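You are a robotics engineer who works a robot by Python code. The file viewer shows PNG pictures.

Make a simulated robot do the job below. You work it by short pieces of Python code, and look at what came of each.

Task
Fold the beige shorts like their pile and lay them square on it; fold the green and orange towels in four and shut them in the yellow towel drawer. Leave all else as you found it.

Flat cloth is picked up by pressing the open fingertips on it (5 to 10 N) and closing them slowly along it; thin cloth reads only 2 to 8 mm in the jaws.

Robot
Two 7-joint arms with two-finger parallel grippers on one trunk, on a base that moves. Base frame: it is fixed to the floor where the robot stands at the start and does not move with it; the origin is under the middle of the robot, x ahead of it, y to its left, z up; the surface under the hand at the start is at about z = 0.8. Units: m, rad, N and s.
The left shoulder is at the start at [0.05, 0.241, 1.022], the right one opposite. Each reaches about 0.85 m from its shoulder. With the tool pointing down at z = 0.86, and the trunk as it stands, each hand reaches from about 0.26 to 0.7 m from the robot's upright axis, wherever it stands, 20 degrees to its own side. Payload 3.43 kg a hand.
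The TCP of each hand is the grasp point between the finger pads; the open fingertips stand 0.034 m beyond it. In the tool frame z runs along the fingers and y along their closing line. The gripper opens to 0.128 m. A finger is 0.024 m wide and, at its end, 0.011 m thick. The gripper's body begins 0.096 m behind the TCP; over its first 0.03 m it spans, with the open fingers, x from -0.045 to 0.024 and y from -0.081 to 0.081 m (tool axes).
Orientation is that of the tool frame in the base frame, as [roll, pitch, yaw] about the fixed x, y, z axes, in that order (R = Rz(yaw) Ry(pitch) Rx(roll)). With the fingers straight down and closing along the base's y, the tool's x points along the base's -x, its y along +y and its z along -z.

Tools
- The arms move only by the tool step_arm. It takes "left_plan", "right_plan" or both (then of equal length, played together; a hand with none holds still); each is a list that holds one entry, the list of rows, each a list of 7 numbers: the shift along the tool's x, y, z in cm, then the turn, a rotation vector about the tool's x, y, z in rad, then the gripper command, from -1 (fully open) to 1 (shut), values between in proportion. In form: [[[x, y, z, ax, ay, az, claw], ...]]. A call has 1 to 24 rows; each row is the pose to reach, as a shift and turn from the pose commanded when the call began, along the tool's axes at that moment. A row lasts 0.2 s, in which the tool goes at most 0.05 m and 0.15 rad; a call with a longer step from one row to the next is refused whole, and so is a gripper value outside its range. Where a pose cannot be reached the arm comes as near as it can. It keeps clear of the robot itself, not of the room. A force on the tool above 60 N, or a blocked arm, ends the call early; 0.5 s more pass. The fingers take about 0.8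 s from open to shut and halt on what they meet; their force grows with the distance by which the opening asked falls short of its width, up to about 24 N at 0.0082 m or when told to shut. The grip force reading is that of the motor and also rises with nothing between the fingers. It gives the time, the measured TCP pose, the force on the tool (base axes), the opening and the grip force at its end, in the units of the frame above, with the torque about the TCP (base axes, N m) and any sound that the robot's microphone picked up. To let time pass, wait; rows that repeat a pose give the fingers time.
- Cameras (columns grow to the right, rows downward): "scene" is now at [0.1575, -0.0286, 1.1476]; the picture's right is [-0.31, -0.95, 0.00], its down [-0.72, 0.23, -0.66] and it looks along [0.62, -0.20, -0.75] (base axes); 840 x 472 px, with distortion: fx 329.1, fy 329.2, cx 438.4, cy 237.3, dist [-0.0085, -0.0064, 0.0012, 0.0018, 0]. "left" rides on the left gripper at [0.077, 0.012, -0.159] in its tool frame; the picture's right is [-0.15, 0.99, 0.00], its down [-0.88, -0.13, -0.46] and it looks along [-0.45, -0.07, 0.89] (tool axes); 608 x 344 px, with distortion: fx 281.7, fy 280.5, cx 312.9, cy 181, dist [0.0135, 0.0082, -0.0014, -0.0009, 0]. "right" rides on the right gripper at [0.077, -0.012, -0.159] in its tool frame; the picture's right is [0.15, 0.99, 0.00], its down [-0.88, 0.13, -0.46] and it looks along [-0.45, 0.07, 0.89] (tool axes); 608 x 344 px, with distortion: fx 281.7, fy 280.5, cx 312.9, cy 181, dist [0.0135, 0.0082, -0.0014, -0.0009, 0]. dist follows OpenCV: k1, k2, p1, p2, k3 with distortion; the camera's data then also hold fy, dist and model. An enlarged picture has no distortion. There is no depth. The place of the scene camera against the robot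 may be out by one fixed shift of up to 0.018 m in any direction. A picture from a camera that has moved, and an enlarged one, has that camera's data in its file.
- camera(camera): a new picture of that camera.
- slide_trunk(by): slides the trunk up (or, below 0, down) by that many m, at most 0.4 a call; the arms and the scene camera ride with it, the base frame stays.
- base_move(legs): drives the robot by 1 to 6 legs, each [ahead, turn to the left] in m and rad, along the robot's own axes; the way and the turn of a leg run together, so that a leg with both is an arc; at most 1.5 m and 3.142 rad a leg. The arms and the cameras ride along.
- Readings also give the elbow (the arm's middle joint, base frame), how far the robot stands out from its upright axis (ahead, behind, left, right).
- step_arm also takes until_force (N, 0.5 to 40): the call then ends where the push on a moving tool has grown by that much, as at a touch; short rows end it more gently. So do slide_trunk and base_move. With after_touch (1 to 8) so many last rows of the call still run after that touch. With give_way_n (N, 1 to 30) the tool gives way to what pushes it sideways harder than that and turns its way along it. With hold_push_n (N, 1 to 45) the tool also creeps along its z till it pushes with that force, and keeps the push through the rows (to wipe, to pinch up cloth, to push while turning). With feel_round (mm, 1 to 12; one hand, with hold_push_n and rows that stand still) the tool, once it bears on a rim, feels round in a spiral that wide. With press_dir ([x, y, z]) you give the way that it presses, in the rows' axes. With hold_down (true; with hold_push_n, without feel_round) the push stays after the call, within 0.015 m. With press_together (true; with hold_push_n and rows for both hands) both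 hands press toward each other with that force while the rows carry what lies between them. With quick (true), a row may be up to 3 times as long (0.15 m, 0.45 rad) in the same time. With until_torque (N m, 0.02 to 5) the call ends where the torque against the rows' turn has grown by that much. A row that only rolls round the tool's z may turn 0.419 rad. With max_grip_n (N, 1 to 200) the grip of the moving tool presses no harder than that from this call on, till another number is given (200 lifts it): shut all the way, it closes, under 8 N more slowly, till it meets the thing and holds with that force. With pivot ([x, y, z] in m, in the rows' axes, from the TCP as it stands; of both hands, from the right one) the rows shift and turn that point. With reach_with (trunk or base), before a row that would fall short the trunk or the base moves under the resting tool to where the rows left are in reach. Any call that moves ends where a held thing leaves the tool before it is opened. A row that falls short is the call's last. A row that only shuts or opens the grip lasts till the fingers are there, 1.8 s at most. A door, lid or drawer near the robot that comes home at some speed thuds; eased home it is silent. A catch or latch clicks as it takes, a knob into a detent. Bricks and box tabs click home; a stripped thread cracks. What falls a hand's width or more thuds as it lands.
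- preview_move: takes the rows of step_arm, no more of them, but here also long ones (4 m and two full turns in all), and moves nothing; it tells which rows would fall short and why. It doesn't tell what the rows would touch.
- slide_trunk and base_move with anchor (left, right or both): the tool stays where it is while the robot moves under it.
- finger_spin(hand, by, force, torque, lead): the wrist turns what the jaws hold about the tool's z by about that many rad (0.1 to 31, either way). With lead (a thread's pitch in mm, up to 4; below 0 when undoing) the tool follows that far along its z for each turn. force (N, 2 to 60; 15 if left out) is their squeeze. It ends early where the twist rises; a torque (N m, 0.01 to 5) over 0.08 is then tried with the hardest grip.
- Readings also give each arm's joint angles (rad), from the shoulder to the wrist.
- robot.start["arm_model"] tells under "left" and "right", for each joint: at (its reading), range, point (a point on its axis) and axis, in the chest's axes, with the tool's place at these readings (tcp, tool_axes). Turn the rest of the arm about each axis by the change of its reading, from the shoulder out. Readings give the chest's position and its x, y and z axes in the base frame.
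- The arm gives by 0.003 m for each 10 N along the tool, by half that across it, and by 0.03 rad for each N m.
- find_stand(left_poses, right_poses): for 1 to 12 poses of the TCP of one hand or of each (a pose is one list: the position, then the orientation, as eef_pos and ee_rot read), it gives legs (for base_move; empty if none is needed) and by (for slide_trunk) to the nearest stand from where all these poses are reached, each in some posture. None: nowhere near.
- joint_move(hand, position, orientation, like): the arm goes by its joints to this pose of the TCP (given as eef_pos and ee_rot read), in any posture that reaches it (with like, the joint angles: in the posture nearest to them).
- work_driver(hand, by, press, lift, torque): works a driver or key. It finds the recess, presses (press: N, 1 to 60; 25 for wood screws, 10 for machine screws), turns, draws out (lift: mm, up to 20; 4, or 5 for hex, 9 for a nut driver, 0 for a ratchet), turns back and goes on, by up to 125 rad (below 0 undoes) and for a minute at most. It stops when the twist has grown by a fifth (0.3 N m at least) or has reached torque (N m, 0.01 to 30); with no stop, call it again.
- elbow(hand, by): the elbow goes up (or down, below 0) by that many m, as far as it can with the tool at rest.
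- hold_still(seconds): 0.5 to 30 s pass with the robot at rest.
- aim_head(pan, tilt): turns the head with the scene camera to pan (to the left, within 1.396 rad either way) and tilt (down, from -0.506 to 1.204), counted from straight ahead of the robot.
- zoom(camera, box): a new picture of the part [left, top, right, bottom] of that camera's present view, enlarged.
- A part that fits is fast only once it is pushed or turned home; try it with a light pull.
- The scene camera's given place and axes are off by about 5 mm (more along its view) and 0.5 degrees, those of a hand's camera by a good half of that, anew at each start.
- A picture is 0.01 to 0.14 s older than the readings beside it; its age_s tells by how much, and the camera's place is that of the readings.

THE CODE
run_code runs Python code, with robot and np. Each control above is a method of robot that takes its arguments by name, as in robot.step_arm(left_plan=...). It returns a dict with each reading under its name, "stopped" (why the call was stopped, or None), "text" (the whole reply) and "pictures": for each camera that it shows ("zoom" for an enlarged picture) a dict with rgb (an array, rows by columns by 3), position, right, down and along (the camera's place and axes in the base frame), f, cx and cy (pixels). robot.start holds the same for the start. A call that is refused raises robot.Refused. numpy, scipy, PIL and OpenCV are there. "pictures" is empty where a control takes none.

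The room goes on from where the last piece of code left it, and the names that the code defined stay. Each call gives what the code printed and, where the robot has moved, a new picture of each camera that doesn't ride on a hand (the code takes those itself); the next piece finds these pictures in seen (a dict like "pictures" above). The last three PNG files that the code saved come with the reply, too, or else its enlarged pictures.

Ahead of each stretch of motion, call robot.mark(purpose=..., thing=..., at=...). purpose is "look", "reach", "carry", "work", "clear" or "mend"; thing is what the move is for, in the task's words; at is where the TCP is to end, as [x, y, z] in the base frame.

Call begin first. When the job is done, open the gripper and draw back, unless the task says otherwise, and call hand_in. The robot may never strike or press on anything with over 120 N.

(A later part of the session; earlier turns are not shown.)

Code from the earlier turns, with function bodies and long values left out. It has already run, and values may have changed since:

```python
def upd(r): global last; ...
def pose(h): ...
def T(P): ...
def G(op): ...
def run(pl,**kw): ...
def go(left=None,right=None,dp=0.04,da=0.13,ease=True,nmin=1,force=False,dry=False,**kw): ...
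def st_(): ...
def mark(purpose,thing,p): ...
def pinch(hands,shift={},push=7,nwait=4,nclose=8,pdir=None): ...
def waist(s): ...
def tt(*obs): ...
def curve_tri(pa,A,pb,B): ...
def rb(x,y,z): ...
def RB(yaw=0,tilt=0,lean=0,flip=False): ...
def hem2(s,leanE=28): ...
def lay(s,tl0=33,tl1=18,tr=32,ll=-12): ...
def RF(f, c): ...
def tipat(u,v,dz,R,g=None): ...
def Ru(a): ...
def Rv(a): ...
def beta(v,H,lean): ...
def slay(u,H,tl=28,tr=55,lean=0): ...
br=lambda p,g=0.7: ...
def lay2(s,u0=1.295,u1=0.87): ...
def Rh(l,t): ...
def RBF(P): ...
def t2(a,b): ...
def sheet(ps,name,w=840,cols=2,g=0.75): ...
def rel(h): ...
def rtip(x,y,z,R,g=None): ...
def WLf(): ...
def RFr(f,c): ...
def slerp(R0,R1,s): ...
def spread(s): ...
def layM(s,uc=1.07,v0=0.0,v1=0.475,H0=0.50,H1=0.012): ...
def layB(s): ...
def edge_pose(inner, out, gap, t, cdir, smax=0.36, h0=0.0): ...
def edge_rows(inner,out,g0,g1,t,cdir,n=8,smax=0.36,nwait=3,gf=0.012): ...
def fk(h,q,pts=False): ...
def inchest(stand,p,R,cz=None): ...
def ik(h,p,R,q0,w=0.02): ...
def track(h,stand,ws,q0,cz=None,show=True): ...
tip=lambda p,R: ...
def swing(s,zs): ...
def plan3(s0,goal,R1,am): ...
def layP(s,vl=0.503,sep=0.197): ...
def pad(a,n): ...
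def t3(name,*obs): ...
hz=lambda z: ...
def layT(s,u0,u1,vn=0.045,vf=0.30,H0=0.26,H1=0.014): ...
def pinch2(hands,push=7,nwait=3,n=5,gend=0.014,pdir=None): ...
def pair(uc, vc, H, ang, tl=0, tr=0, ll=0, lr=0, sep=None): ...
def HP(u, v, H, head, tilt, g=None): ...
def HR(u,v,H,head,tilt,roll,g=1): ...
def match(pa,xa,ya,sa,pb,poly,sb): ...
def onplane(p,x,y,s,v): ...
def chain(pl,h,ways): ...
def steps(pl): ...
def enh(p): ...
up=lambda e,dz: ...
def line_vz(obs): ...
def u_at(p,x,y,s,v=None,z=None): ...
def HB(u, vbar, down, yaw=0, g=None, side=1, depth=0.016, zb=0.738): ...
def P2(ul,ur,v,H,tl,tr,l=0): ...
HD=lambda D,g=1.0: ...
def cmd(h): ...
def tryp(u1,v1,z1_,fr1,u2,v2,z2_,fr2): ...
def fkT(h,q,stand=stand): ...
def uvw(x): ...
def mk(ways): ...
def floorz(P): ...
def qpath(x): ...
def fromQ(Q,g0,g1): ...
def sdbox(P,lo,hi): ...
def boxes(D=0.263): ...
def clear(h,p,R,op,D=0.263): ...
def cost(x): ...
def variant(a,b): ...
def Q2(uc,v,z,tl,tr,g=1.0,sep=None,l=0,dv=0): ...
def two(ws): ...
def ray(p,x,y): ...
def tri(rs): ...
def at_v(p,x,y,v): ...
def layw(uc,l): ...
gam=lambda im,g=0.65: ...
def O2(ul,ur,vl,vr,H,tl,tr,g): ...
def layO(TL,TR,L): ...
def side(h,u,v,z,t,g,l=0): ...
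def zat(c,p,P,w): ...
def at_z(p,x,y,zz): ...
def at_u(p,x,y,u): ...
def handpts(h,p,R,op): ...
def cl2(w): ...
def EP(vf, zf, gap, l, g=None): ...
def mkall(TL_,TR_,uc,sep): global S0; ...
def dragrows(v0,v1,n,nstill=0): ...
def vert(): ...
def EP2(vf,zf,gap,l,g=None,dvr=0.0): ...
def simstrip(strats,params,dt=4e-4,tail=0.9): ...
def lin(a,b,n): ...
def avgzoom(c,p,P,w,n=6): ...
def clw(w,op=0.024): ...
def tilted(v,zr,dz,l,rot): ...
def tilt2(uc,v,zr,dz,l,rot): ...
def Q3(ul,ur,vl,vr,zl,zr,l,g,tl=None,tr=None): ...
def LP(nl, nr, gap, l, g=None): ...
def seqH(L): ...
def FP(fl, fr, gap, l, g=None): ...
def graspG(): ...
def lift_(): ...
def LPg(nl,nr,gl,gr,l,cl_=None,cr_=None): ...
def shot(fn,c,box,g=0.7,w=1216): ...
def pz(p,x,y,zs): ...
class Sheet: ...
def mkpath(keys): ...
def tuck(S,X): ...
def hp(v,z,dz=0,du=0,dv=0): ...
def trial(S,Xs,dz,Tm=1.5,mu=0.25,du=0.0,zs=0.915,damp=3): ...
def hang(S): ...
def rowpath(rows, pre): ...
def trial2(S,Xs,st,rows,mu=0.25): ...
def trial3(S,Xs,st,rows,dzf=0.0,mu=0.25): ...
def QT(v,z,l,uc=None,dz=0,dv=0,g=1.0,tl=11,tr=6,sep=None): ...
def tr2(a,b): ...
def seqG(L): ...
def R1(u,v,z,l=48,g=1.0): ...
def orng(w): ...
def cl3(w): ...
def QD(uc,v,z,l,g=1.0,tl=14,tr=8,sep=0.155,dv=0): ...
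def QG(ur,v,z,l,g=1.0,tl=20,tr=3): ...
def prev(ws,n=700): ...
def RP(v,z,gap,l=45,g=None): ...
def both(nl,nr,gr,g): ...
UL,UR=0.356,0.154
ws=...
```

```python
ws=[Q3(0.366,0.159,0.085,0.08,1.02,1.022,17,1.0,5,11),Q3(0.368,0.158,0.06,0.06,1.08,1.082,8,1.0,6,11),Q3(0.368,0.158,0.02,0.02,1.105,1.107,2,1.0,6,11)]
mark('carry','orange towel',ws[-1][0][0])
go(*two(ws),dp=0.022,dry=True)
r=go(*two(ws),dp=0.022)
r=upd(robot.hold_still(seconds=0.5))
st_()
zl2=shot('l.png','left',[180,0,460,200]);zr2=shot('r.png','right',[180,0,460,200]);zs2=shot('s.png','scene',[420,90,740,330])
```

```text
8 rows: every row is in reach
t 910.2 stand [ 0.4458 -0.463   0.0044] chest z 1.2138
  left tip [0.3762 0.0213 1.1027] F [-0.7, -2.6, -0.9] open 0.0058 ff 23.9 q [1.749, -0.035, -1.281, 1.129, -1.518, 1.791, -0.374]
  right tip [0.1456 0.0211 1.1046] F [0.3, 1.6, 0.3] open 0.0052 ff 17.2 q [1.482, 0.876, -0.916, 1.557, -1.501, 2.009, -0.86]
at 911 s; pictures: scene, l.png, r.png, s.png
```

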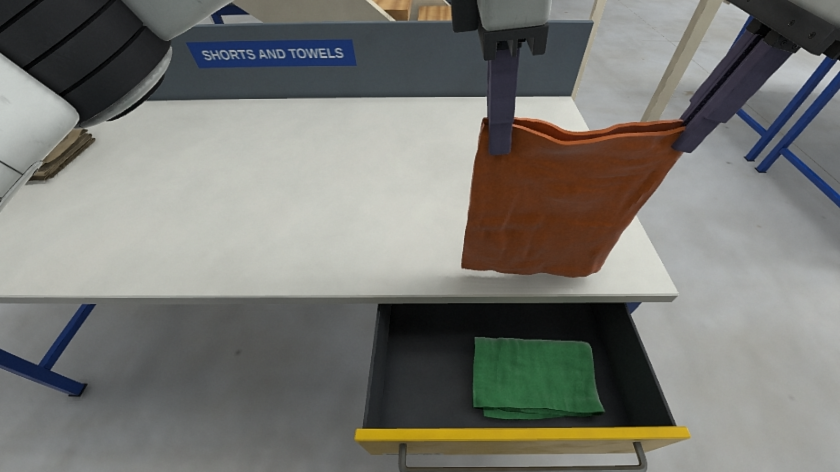

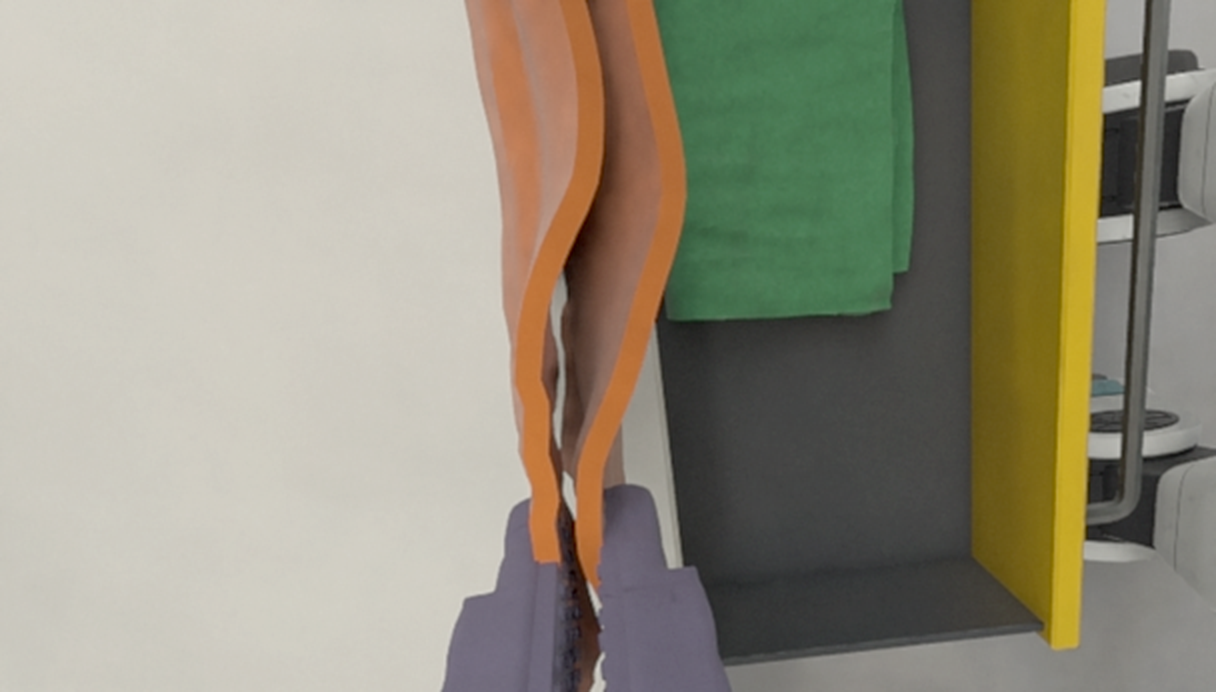

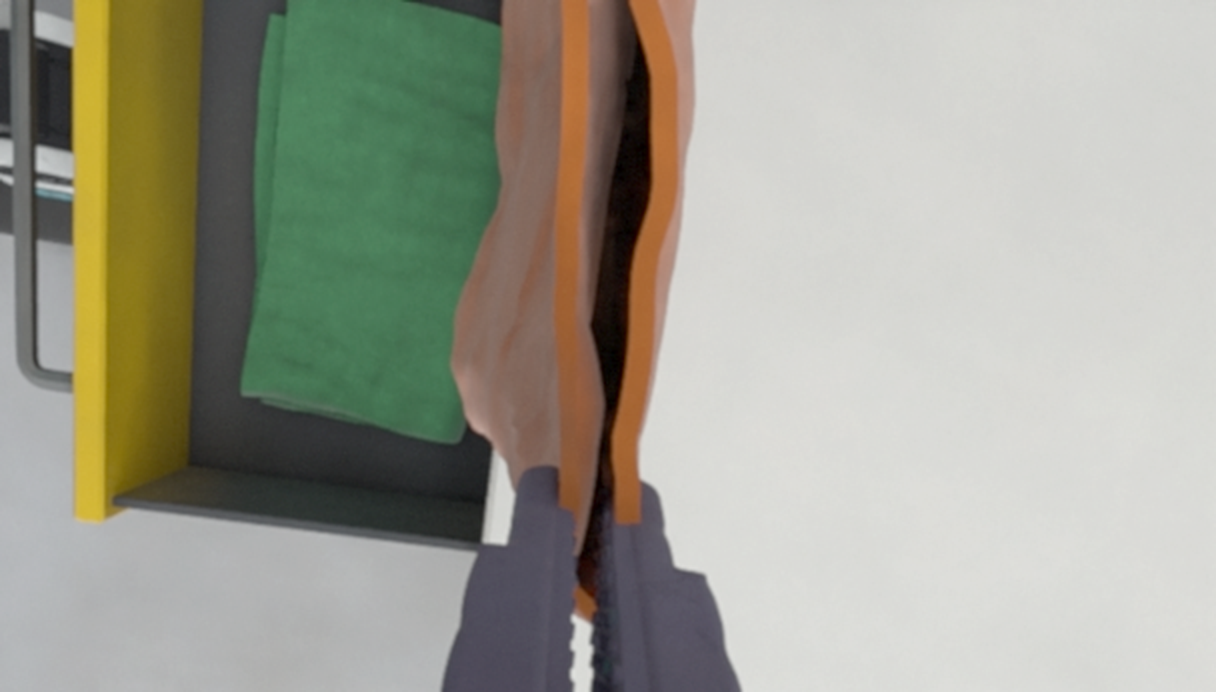

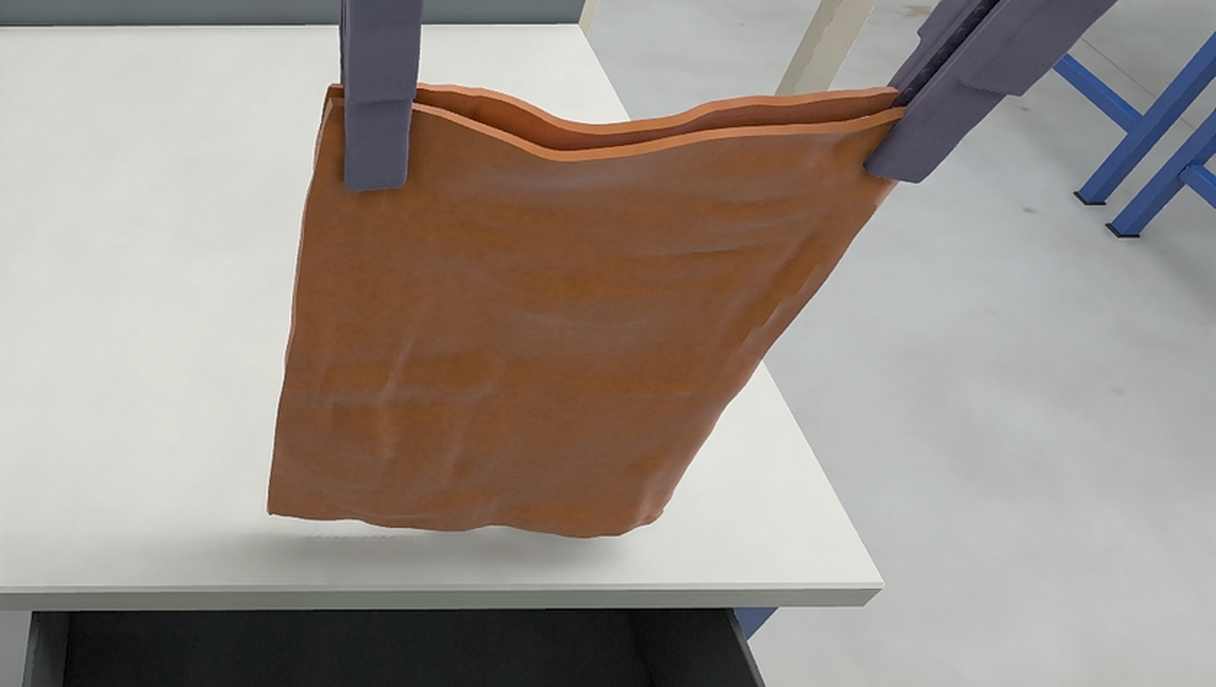

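```python
print('tips',T(tip(*pose('left'))),T(tip(*pose('right'))))
for q in ((268,513),(350,520),(460,531),(500,526),(590,538),(625,534),(660,515)): print('S',q,pz(zs2,*q,(0.825,0.84,0.855)))
for q in ((502,30),(497,200),(452,360),(470,425),(492,445)): print('R',q,pz(zr2,*q,(0.825,0.84,0.855)))
print('corner',tr2((zs2,660,515),(zr2,478,432)),tr2((zs2,590,538),(zr2,452,360)))
for q in ((623,470),(565,440),(560,300)): print('L',q,pz(zl2,*q,(0.825,0.84,0.855)))
zg=shot('s.png','scene',[450,320,630,430],g=0.7)
print('green',tr2((zg,157,590),(zl2,890,308)))
```

```text
tips [0.3679 0.0212 1.1036] [0.1574 0.021  1.1068]
S (268, 513) [array([0.402, 0.042, 0.825]), array([0.403, 0.032, 0.84 ]), array([0.405, 0.021, 0.855])]
S (350, 520) [array([0.349, 0.036, 0.825]), array([0.352, 0.026, 0.84 ]), array([0.355, 0.016, 0.855])]
S (460, 531) [array([0.279, 0.027, 0.825]), array([0.284, 0.017, 0.84 ]), array([0.288, 0.007, 0.855])]
S (500, 526) [array([0.252, 0.031, 0.825]), array([0.258, 0.021, 0.84 ]), array([0.263, 0.011, 0.855])]
S (590, 538) [array([0.196, 0.021, 0.825]), array([0.203, 0.011, 0.84 ]), array([0.211, 0.002, 0.855])]
S (625, 534) [array([0.173, 0.024, 0.825]), array([0.181, 0.014, 0.84 ]), array([0.189, 0.004, 0.855])]
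S (660, 515) [array([0.145, 0.039, 0.825]), array([0.154, 0.028, 0.84 ]), array([0.163, 0.018, 0.855])]
R (502, 30) [array([ 0.316, -0.019,  0.825]), array([ 0.312, -0.018,  0.84 ]), array([ 0.308, -0.017,  0.855])]
R (497, 200) [array([ 0.248, -0.013,  0.825]), array([ 0.246, -0.012,  0.84 ]), array([ 0.244, -0.012,  0.855])]
R (452, 360) [array([ 0.175, -0.026,  0.825]), array([ 0.176, -0.025,  0.84 ]), array([ 0.176, -0.024,  0.855])]
R (470, 425) [array([ 0.146, -0.014,  0.825]), array([ 0.148, -0.013,  0.84 ]), array([ 0.149, -0.013,  0.855])]
R (492, 445) [array([ 0.138, -0.002,  0.825]), array([ 0.14 , -0.002,  0.84 ]), array([ 0.141, -0.002,  0.855])]
corner (array([ 0.1601, -0.0003,  0.8715]), 0.0145) (array([ 0.1944, -0.0119,  0.8597]), 0.0214)
L (623, 470) [array([0.416, 0.022, 0.825]), array([0.412, 0.021, 0.84 ]), array([0.409, 0.021, 0.855])]
L (565, 440) [array([0.397, 0.048, 0.825]), array([0.394, 0.047, 0.84 ]), array([0.392, 0.045, 0.855])]
L (560, 300) [array([0.332, 0.041, 0.825]), array([0.332, 0.039, 0.84 ]), array([0.331, 0.038, 0.855])]
green (array([ 0.3837, -0.1587,  0.6076]), 0.0065)
at 914 s; pictures: s.png
```

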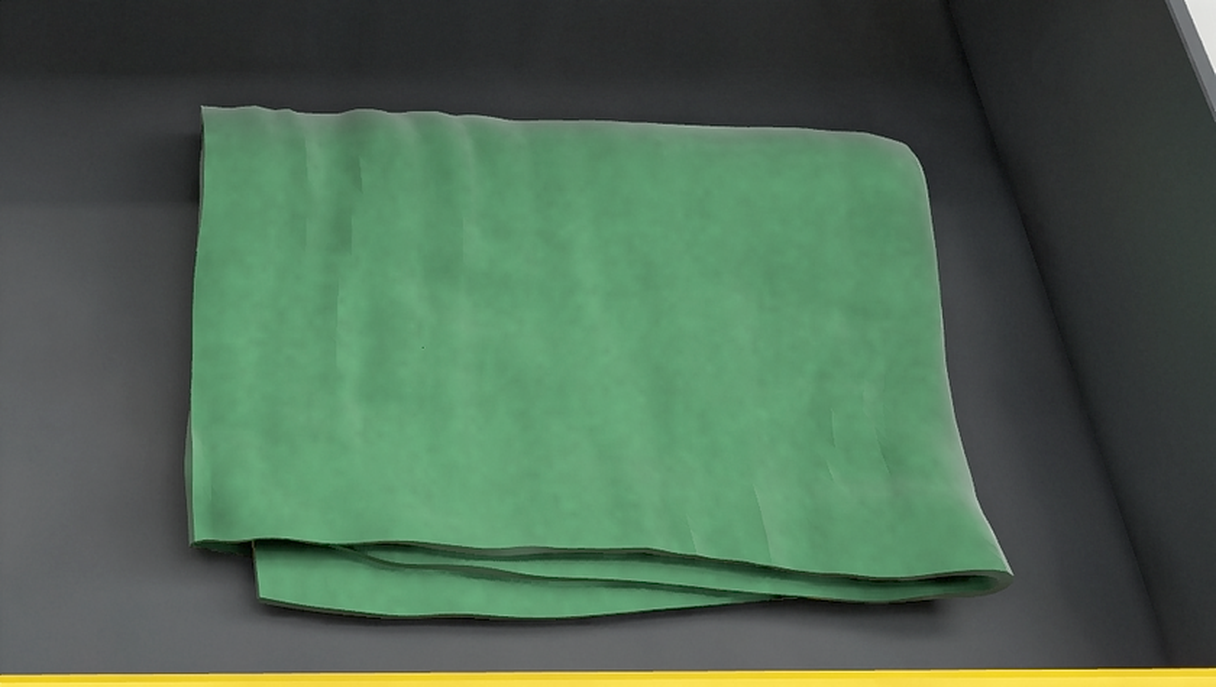

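```python
def QO(ul,vl,vr,zl,zr,l,g=1.0,tl=6,tr=11,sep=0.21): return Q3(ul,ul-sep,vl,vr,zl,zr,l,g,tl,tr)
comb=[QO(0.38,-0.035,-0.035,1.09,1.093,0),QO(0.395,-0.06,-0.06,1.04,1.046,-2),QO(0.403,-0.02,-0.02,1.0,1.006,0),QO(0.405,0.05,0.055,0.978,0.984,7),QO(0.405,0.105,0.115,0.945,0.949,14),QO(0.405,0.138,0.15,0.917,0.92,20)]
mark('work','orange towel',comb[-1][0][0])
go(*two(comb),dp=0.025,dry=True)
r=go(*two(comb),dp=0.025)
st_()
zl2=shot('l.png','left',[100,0,608,290]);zr2=shot('r.png','right',[0,0,508,290]);zs2=shot('s.png','scene',[410,220,630,350])
```

```text
15 rows: every row is in reach
t 917.8 stand [ 0.4459 -0.463   0.0044] chest z 1.2116
  left tip [0.4124 0.1385 0.9146] F [-1.5, -2.9, -0.7] open 0.0058 ff 23.7 q [1.496, 0.093, -1.602, 1.203, -1.904, 1.269, -0.426]
  right tip [0.1832 0.1514 0.9172] F [-1.5, 1.7, 0.8] open 0.0052 ff 17.6 q [1.26, 0.82, -1.241, 1.48, -1.833, 1.253, -0.983]
at 918 s; pictures: scene, l.png, r.png, s.png
```

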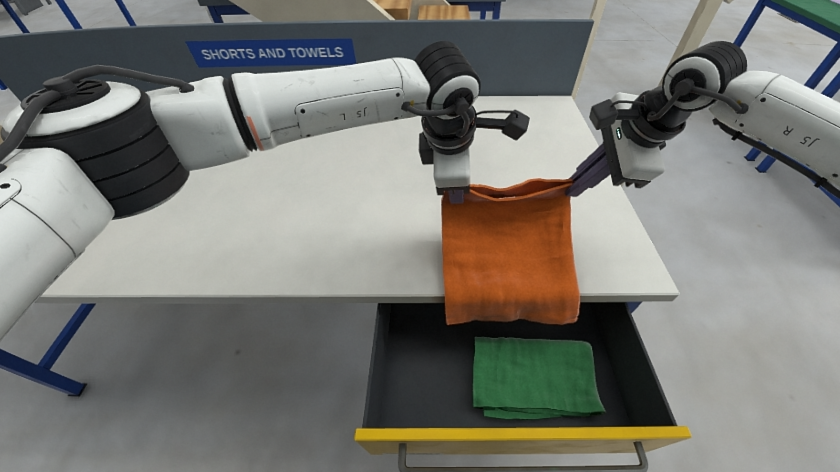

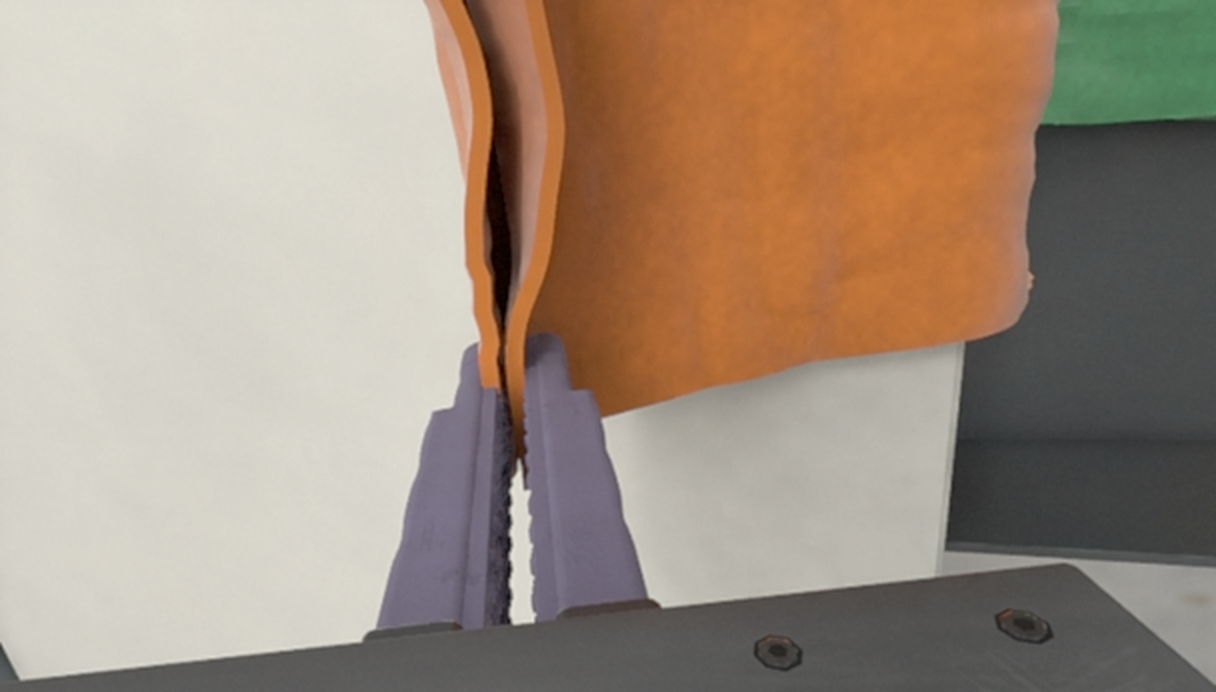

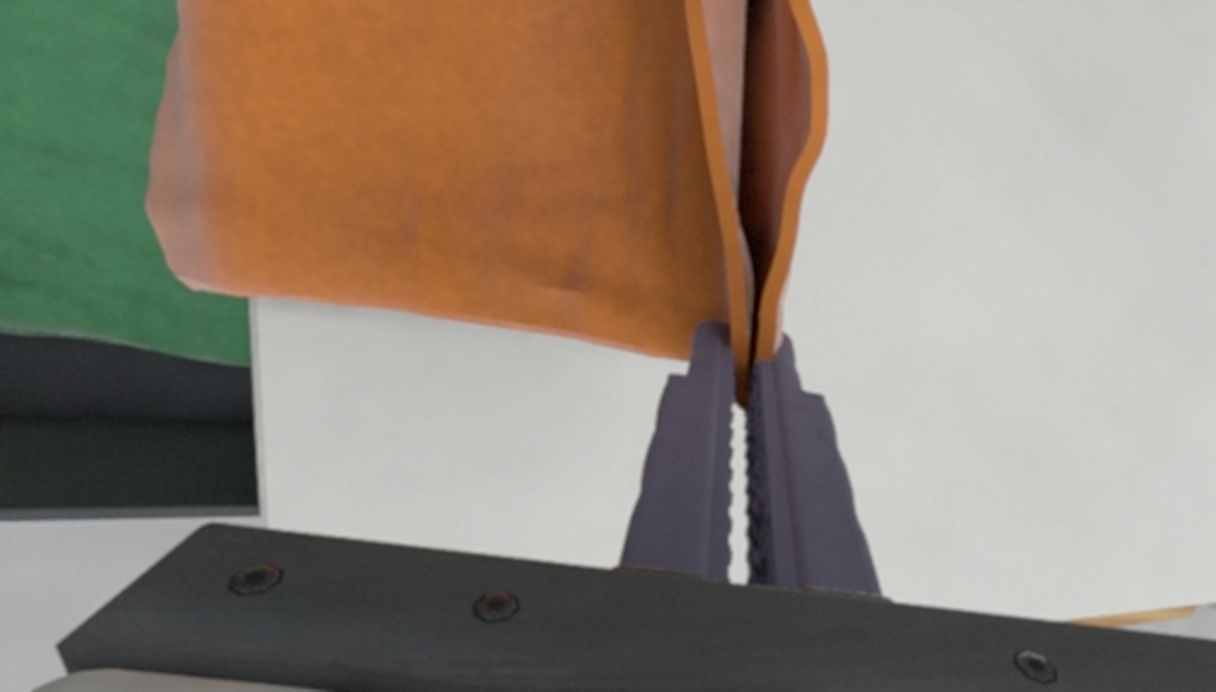

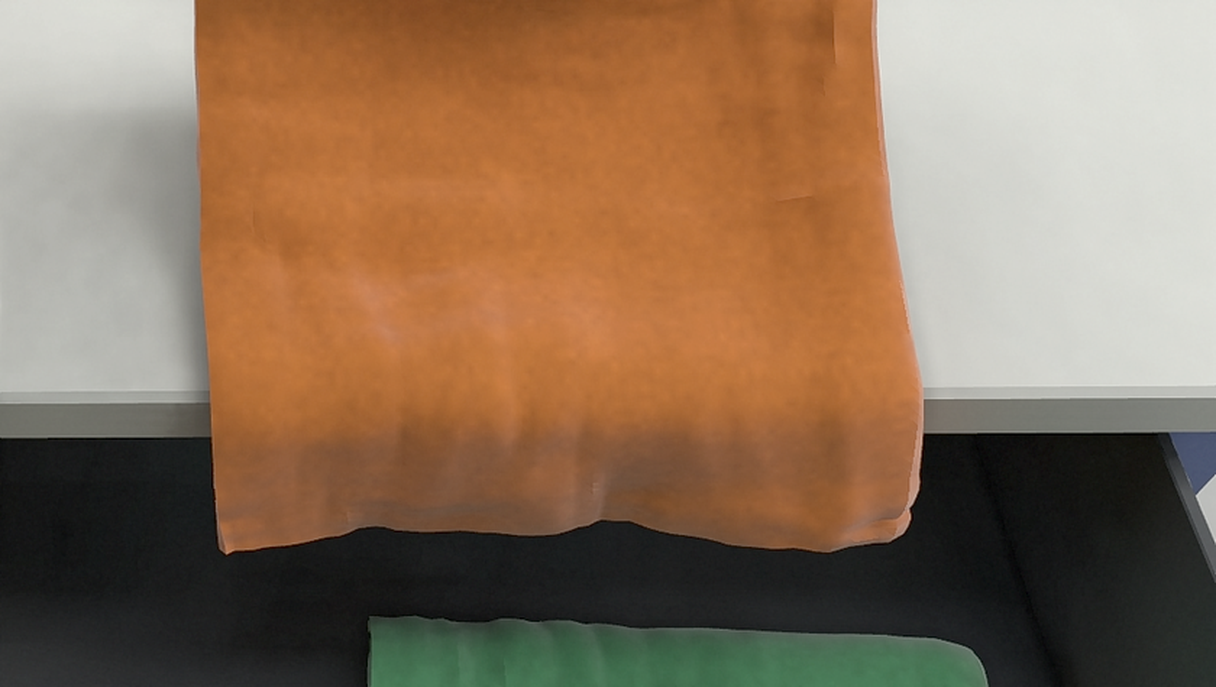

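```python
print('left corner',tr2((zs2,225,553),(zl2,1032,283)))
for q in ((225,553),(370,527),(520,537),(600,520),(830,552),(905,535)): print('S',q,pz(zs2,*q,(0.745,0.76,0.775)))
for q in ((180,10),(147,205),(165,262),(192,288)): print('R',q,pz(zr2,*q,(0.745,0.76,0.775)))
for q in ((1058,10),(1035,150),(1025,240)): print('L',q,pz(zl2,*q,(0.745,0.76,0.775)))
print('sides',pz(zs2,208,380,(0.806,)),pz(zs2,920,380,(0.81,)))
```

```text
left corner (array([ 0.4277, -0.0353,  0.7518]), 0.0014)
S (225, 553) [array([ 0.429, -0.032,  0.745]), array([ 0.429, -0.039,  0.76 ]), array([ 0.43 , -0.046,  0.775])]
S (370, 527) [array([ 0.376, -0.022,  0.745]), array([ 0.378, -0.029,  0.76 ]), array([ 0.379, -0.037,  0.775])]
S (520, 537) [array([ 0.322, -0.026,  0.745]), array([ 0.325, -0.033,  0.76 ]), array([ 0.328, -0.041,  0.775])]
S (600, 520) [array([ 0.292, -0.02 ,  0.745]), array([ 0.296, -0.027,  0.76 ]), array([ 0.3  , -0.034,  0.775])]
S (830, 552) [array([ 0.212, -0.033,  0.745]), array([ 0.218, -0.04 ,  0.76 ]), array([ 0.224, -0.047,  0.775])]
S (905, 535) [array([ 0.183, -0.026,  0.745]), array([ 0.19 , -0.033,  0.76 ]), array([ 0.196, -0.041,  0.775])]
R (180, 10) [array([ 0.282, -0.029,  0.745]), array([ 0.279, -0.025,  0.76 ]), array([ 0.277, -0.021,  0.775])]
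R (147, 205) [array([ 0.207, -0.045,  0.745]), array([ 0.208, -0.04 ,  0.76 ]), array([ 0.209, -0.036,  0.775])]
R (165, 262) [array([ 0.184, -0.041,  0.745]), array([ 0.186, -0.036,  0.76 ]), array([ 0.188, -0.032,  0.775])]
R (192, 288) [array([ 0.174, -0.033,  0.745]), array([ 0.177, -0.028,  0.76 ]), array([ 0.179, -0.024,  0.775])]
L (1058, 10) [array([ 0.323, -0.034,  0.745]), array([ 0.324, -0.03 ,  0.76 ]), array([ 0.325, -0.026,  0.775])]
L (1035, 150) [array([ 0.373, -0.033,  0.745]), array([ 0.372, -0.029,  0.76 ]), array([ 0.371, -0.025,  0.775])]
L (1025, 240) [array([ 0.409, -0.033,  0.745]), array([ 0.406, -0.029,  0.76 ]), array([ 0.404, -0.025,  0.775])]
sides [array([0.435, 0.003, 0.806])] [array([ 0.191, -0.001,  0.81 ])]
at 918 s; pictures: none, as the robot has not moved
```

```python
w=QO(0.407,0.157,0.169,0.918,0.921,23)
r=go(*two([w]),dp=0.008,nmin=4)
st_()
zl2=shot('l.png','left',[100,0,608,290]);zr2=shot('r.png','right',[0,0,508,290]);zs2=shot('s.png','scene',[410,220,630,350])
```

```text
t 920.3 stand [ 0.4458 -0.463   0.0044] chest z 1.2116
  left tip [0.4143 0.1584 0.9156] F [-1.5, -2.4, -0.9] open 0.0058 ff 23.8 q [1.494, 0.087, -1.616, 1.175, -1.948, 1.225, -0.433]
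  right tip [0.1848 0.1706 0.9192] F [-0.9, 1.3, 1.4] open 0.0052 ff 17.5 q [1.257, 0.801, -1.239, 1.452, -1.869, 1.204, -0.997]
at 921 s; pictures: scene, l.png, r.png, s.png
```

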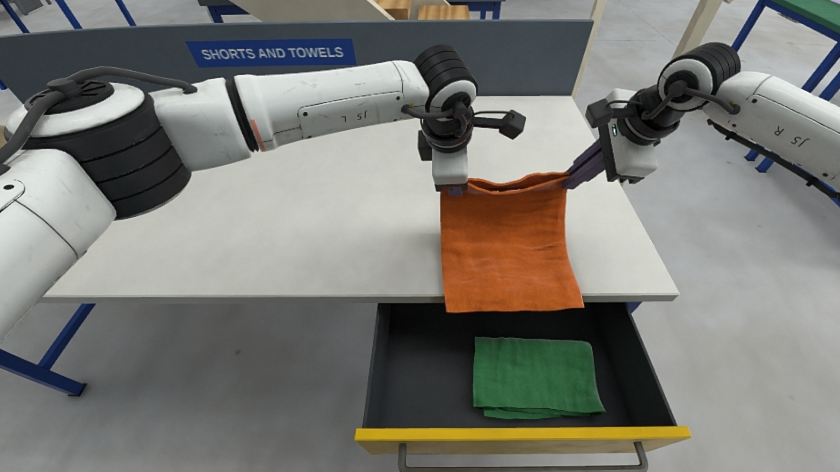

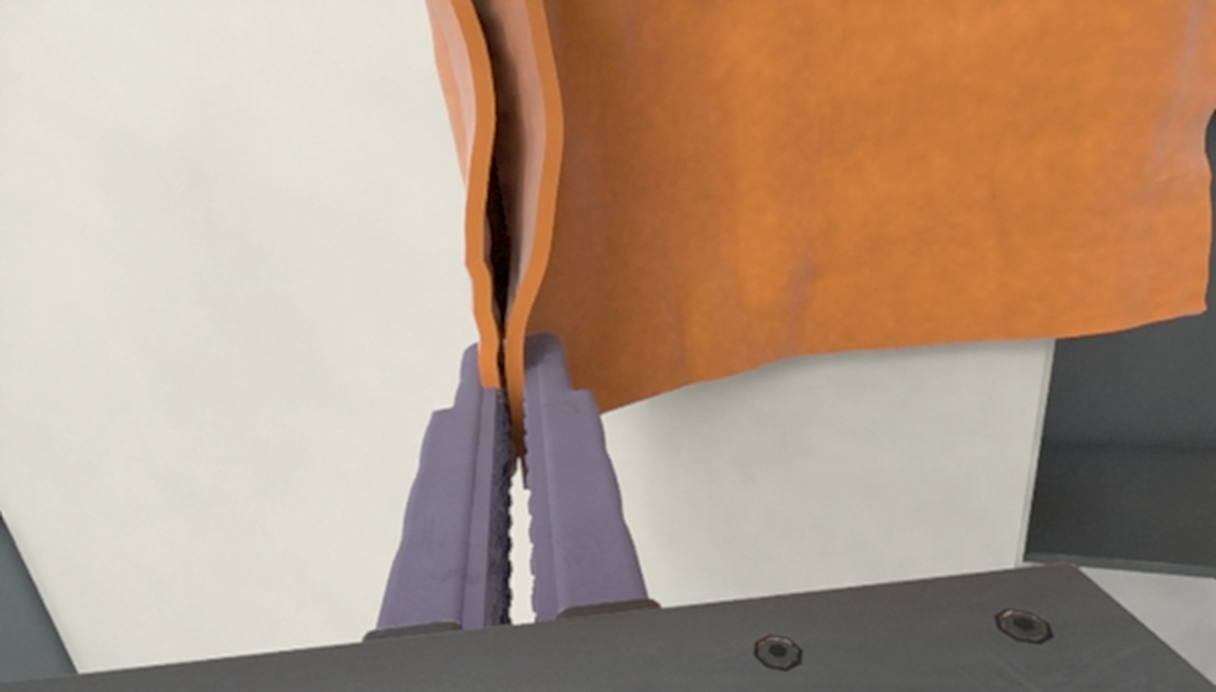

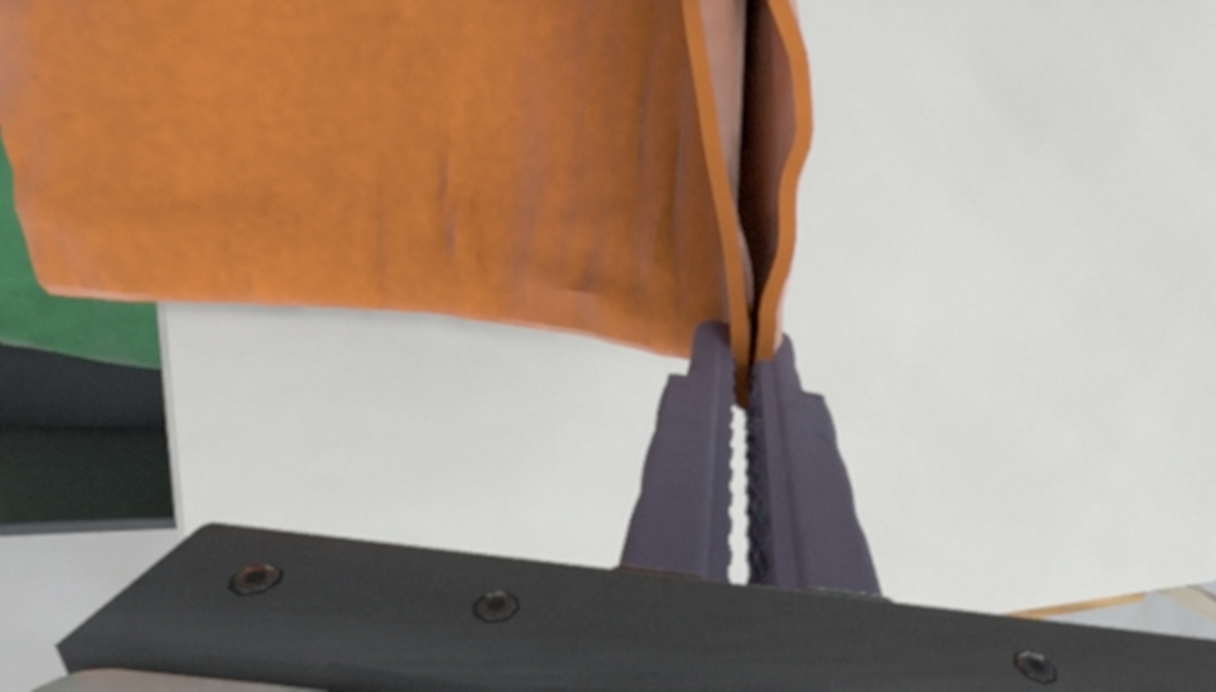

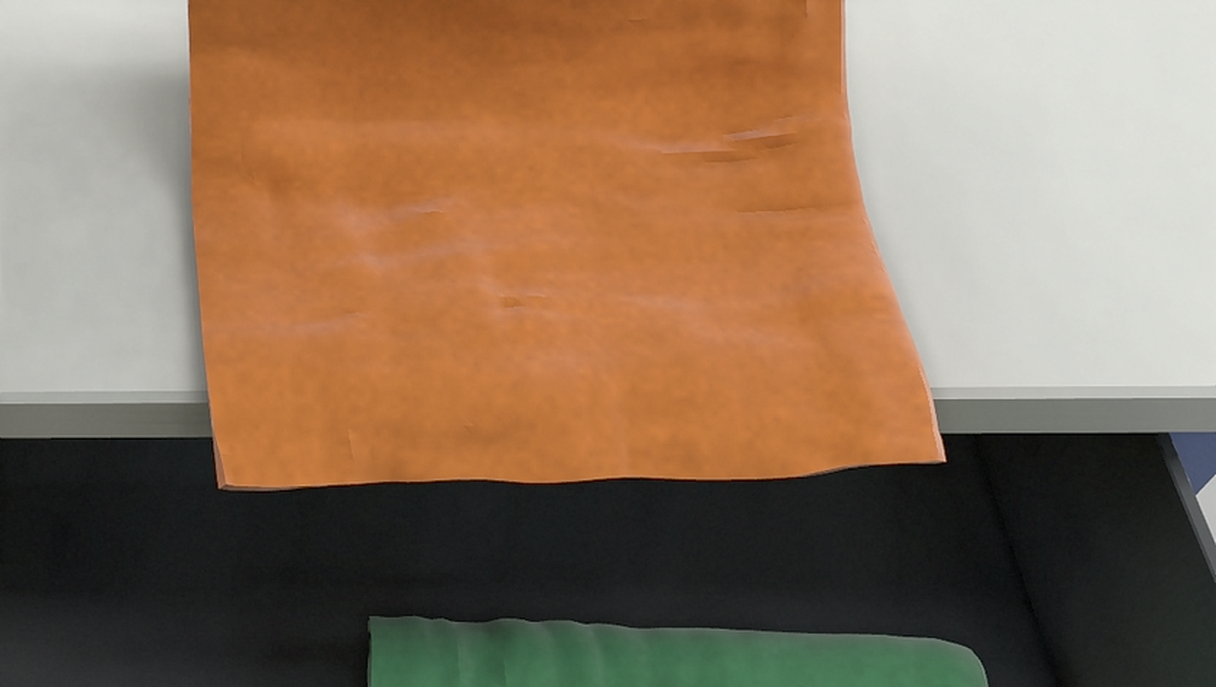

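```python
print('left corner',tr2((zs2,221,488),(zl2,1206,311)),'right corner',tr2((zs2,945,461),(zr2,45,291)))
for q in ((221,488),(300,487),(520,483),(760,478),(850,468)): print('S',q,pz(zs2,*q,(0.795,0.80,0.805)))
print('sides',pz(zs2,208,390,(0.806,)),pz(zs2,925,385,(0.81,)),pz(zs2,190,150,(0.808,)),pz(zs2,855,160,(0.81,)))
zt=shot('s.png','scene',[420,150,600,230])
print('tips',T(tip(*pose('left'))),T(tip(*pose('right'))))
```

```text
left corner (array([ 0.4289, -0.0391,  0.8073]), 0.0026) right corner (array([ 0.1837, -0.0267,  0.8003]), 0.0031)
S (221, 488) [array([ 0.431, -0.032,  0.795]), array([ 0.431, -0.034,  0.8  ]), array([ 0.431, -0.037,  0.805])]
S (300, 487) [array([ 0.404, -0.032,  0.795]), array([ 0.405, -0.034,  0.8  ]), array([ 0.405, -0.037,  0.805])]
S (520, 483) [array([ 0.33 , -0.031,  0.795]), array([ 0.331, -0.033,  0.8  ]), array([ 0.332, -0.036,  0.805])]
S (760, 478) [array([ 0.249, -0.029,  0.795]), array([ 0.25 , -0.032,  0.8  ]), array([ 0.252, -0.035,  0.805])]
S (850, 468) [array([ 0.217, -0.026,  0.795]), array([ 0.219, -0.028,  0.8  ]), array([ 0.222, -0.031,  0.805])]
sides [array([ 0.435, -0.   ,  0.806])] [array([ 0.19 , -0.002,  0.81 ])] [array([0.44 , 0.103, 0.808])] [array([0.189, 0.095, 0.81 ])]
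tips [0.4071 0.1581 0.9163] [0.1966 0.1696 0.9212]
at 921 s; pictures: s.png
```

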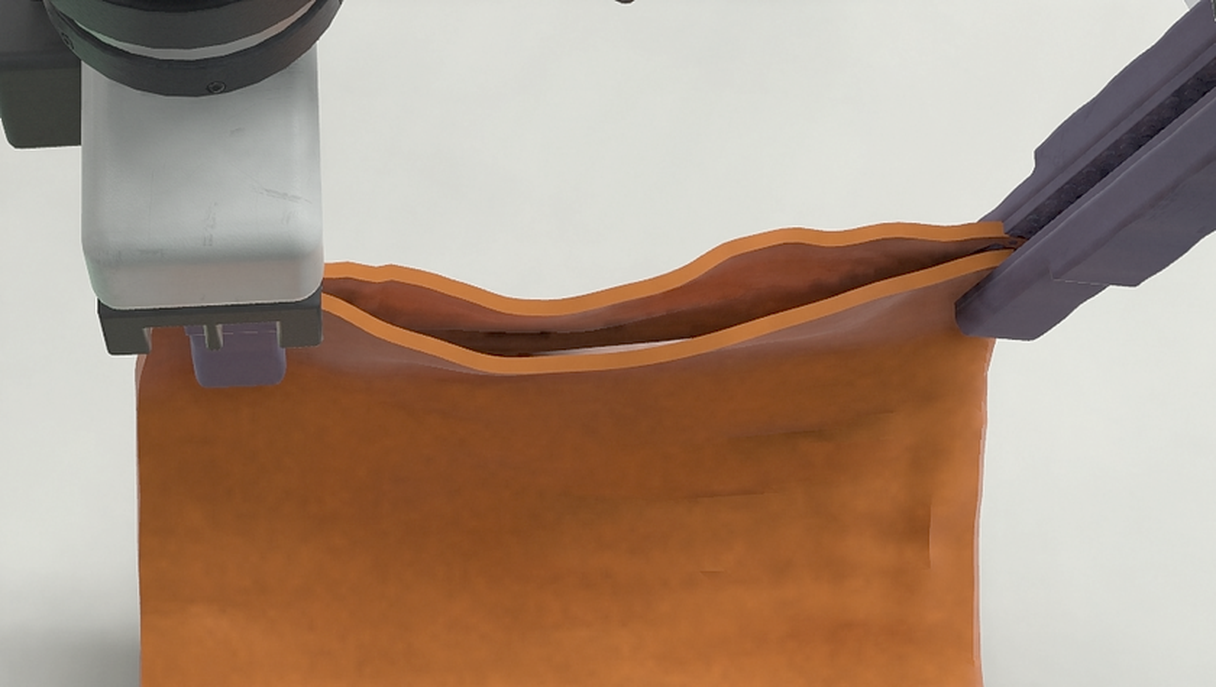

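```python
fb=[QO(0.407,0.166,0.173,0.917,0.92,24),QO(0.406,0.148,0.152,0.893,0.896,28),QO(0.405,0.103,0.105,0.877,0.88,33),QO(0.405,0.062,0.061,0.866,0.868,38,tl=5,tr=12),QO(0.405,0.028,0.025,0.859,0.861,41,tl=5,tr=12)]
mark('work','orange towel',fb[-1][0][0])
go(*two(fb),dp=0.018,dry=True)
r=go(*two(fb[:1]),dp=0.005,nmin=2,ease=False)
r=go(*two(fb[1:]),dp=0.018)
st_()
zl2=shot('l.png','left',[100,0,520,240]);zr2=shot('r.png','right',[90,0,510,240]);zs2=shot('s.png','scene',[400,190,660,350])
```

```text
11 rows: every row is in reach
t 924.2 stand [ 0.4458 -0.4629  0.0044] chest z 1.2116
  left tip [0.4098 0.0286 0.8571] F [-1.2, -2.9, -0.8] open 0.0058 ff 24.4 q [1.356, 0.169, -1.864, 1.857, -2.601, 1.419, 0.304]
  right tip [0.1829 0.0274 0.8587] F [-0.3, 2.4, 0.5] open 0.0052 ff 17.6 q [0.784, 1.262, -1.276, 2.204, -2.641, 0.806, -0.384]
at 925 s; pictures: scene, l.png, r.png, s.png
```

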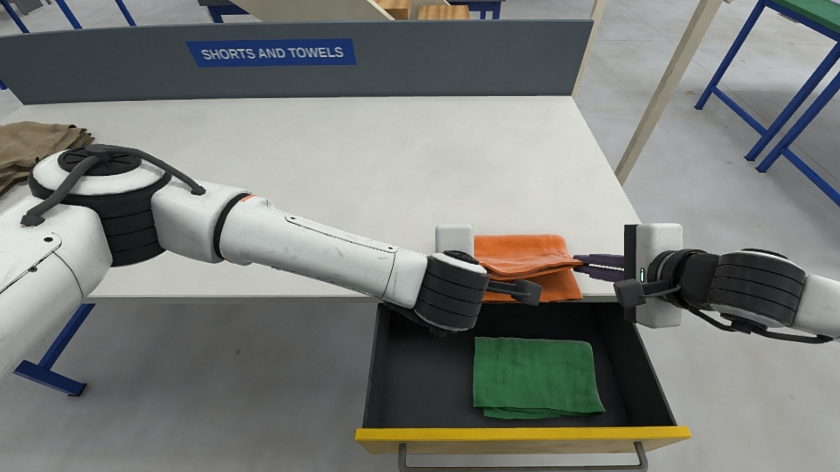

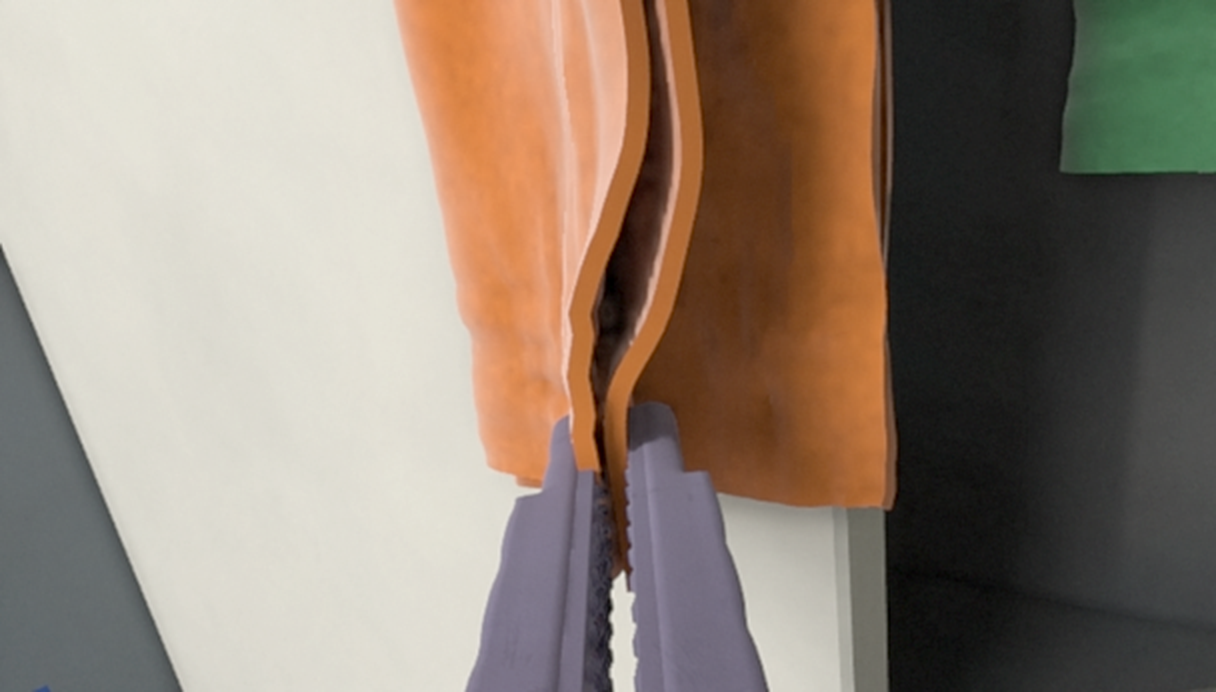

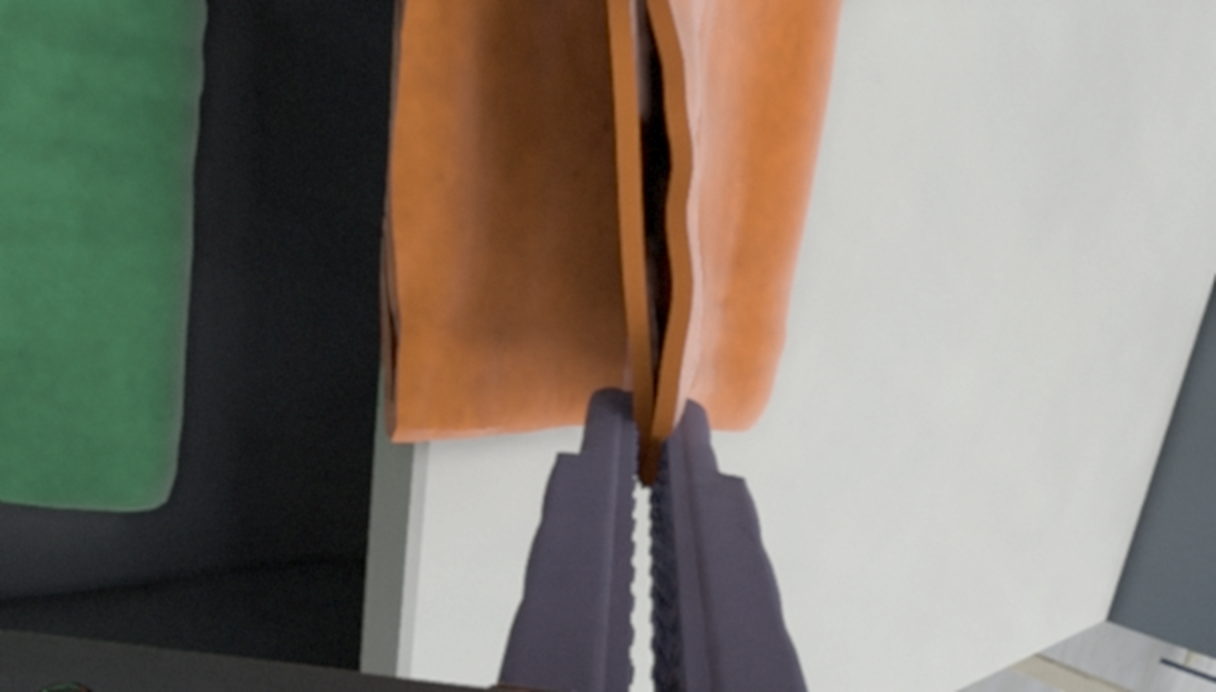

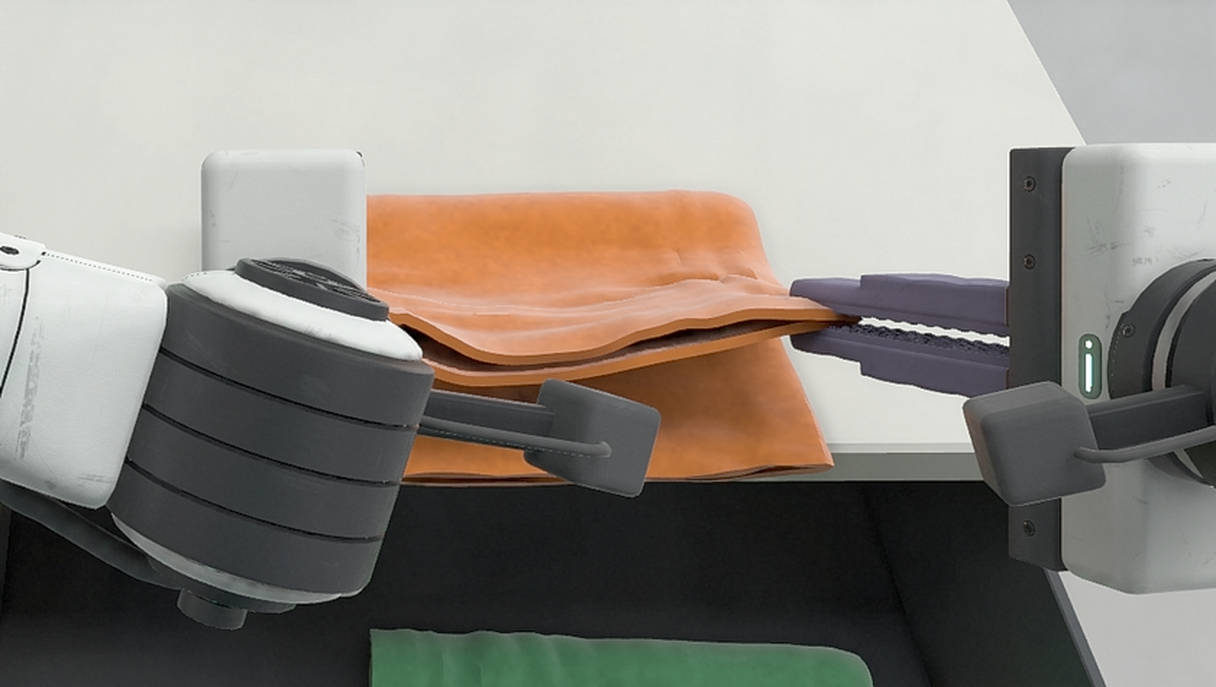

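```python
print('tips',T(tip(*pose('left'))),T(tip(*pose('right'))))
print('right corner',tr2((zs2,833,466),(zr2,393,441)))
print('S hem',[pz(zs2,*q,(0.80,)) for q in ((420,484),(520,486),(700,481),(780,475),(830,468))])
print('L hem',[pz(zl2,*q,(0.80,0.805)) for q in ((892,0),(888,260),(895,450),(890,507))])
print('R hem',[pz(zr2,*q,(0.80,0.805)) for q in ((392,0),(381,250),(388,420))])
print('fold S',[pz(zs2,*q,(0.82,0.83)) for q in ((380,195),(600,192),(720,193))])
print('fold L',[pz(zl2,*q,(0.82,0.83)) for q in ((395,0),(458,300),(487,462))])
print('fold R',[pz(zr2,*q,(0.82,0.83)) for q in ((840,0),(785,320))])
print('top edge',tr2((zs2,855,318),(zr2,648,486)))
```

```text
tips [0.4046 0.0283 0.8575] [0.1946 0.0257 0.8605]
right corner (array([0.1754, 0.0003, 0.783 ]), 0.0007)
S hem [[array([ 0.359, -0.016,  0.8  ])], [array([ 0.318, -0.017,  0.8  ])], [array([ 0.242, -0.015,  0.8  ])], [array([ 0.207, -0.013,  0.8  ])], [array([ 0.185, -0.01 ,  0.8  ])]]
L hem [[array([ 0.316, -0.02 ,  0.8  ]), array([ 0.316, -0.022,  0.805])], [array([ 0.371, -0.018,  0.8  ]), array([ 0.37 , -0.021,  0.805])], [array([ 0.421, -0.019,  0.8  ]), array([ 0.419, -0.022,  0.805])], [array([ 0.438, -0.018,  0.8  ]), array([ 0.435, -0.02 ,  0.805])]]
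R hem [[array([ 0.285, -0.017,  0.8  ]), array([ 0.284, -0.019,  0.805])], [array([ 0.229, -0.016,  0.8  ]), array([ 0.229, -0.018,  0.805])], [array([ 0.185, -0.011,  0.8  ]), array([ 0.186, -0.014,  0.805])]]
fold S [[array([0.366, 0.127, 0.82 ]), array([0.368, 0.118, 0.83 ])], [array([0.262, 0.128, 0.82 ]), array([0.265, 0.119, 0.83 ])], [array([0.205, 0.127, 0.82 ]), array([0.21 , 0.118, 0.83 ])]]
fold L [[array([0.281, 0.131, 0.82 ]), array([0.285, 0.117, 0.83 ])], [array([0.373, 0.131, 0.82 ]), array([0.371, 0.117, 0.83 ])], [array([0.434, 0.134, 0.82 ]), array([0.429, 0.12 , 0.83 ])]]
fold R [[array([0.329, 0.126, 0.82 ]), array([0.324, 0.113, 0.83 ])], [array([0.227, 0.129, 0.82 ]), array([0.227, 0.116, 0.83 ])]]
top edge (array([0.1835, 0.0263, 0.8623]), 0.0028)
at 925 s; pictures: none, as the robot has not moved
```

```python
k=dict(tl=4,tr=13)
fb=[QO(0.406,0.019,0.013,0.854,0.857,43,**k),QO(0.406,0.009,0.002,0.835,0.836,45,**k),QO(0.406,0.006,-0.001,0.824,0.825,46,**k)]
mark('work','orange towel',fb[-1][0][0])
r=go(*two(fb),dp=0.009)
st_()
zl2=shot('l.png','left',[100,0,520,240]);zr2=shot('r.png','right',[90,0,510,240]);zs2=shot('s.png','scene',[400,190,660,350])
```

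```text
t 927.0 stand [ 0.4458 -0.463   0.0044] chest z 1.2134
  left tip [0.4096 0.0065 0.8223] F [-1.7, -2.6, -0.1] open 0.0058 ff 24.4 q [1.292, 0.099, -2.009, 1.852, -2.772, 1.482, 0.466]
  right tip [0.1846 0.001  0.8228] F [-1.0, 2.2, 0.8] open 0.0052 ff 18.0 q [-0.122, 1.037, -0.464, 2.211, -2.857, 0.763, -0.649]
at 927 s; pictures: scene, l.png, r.png, s.png
```

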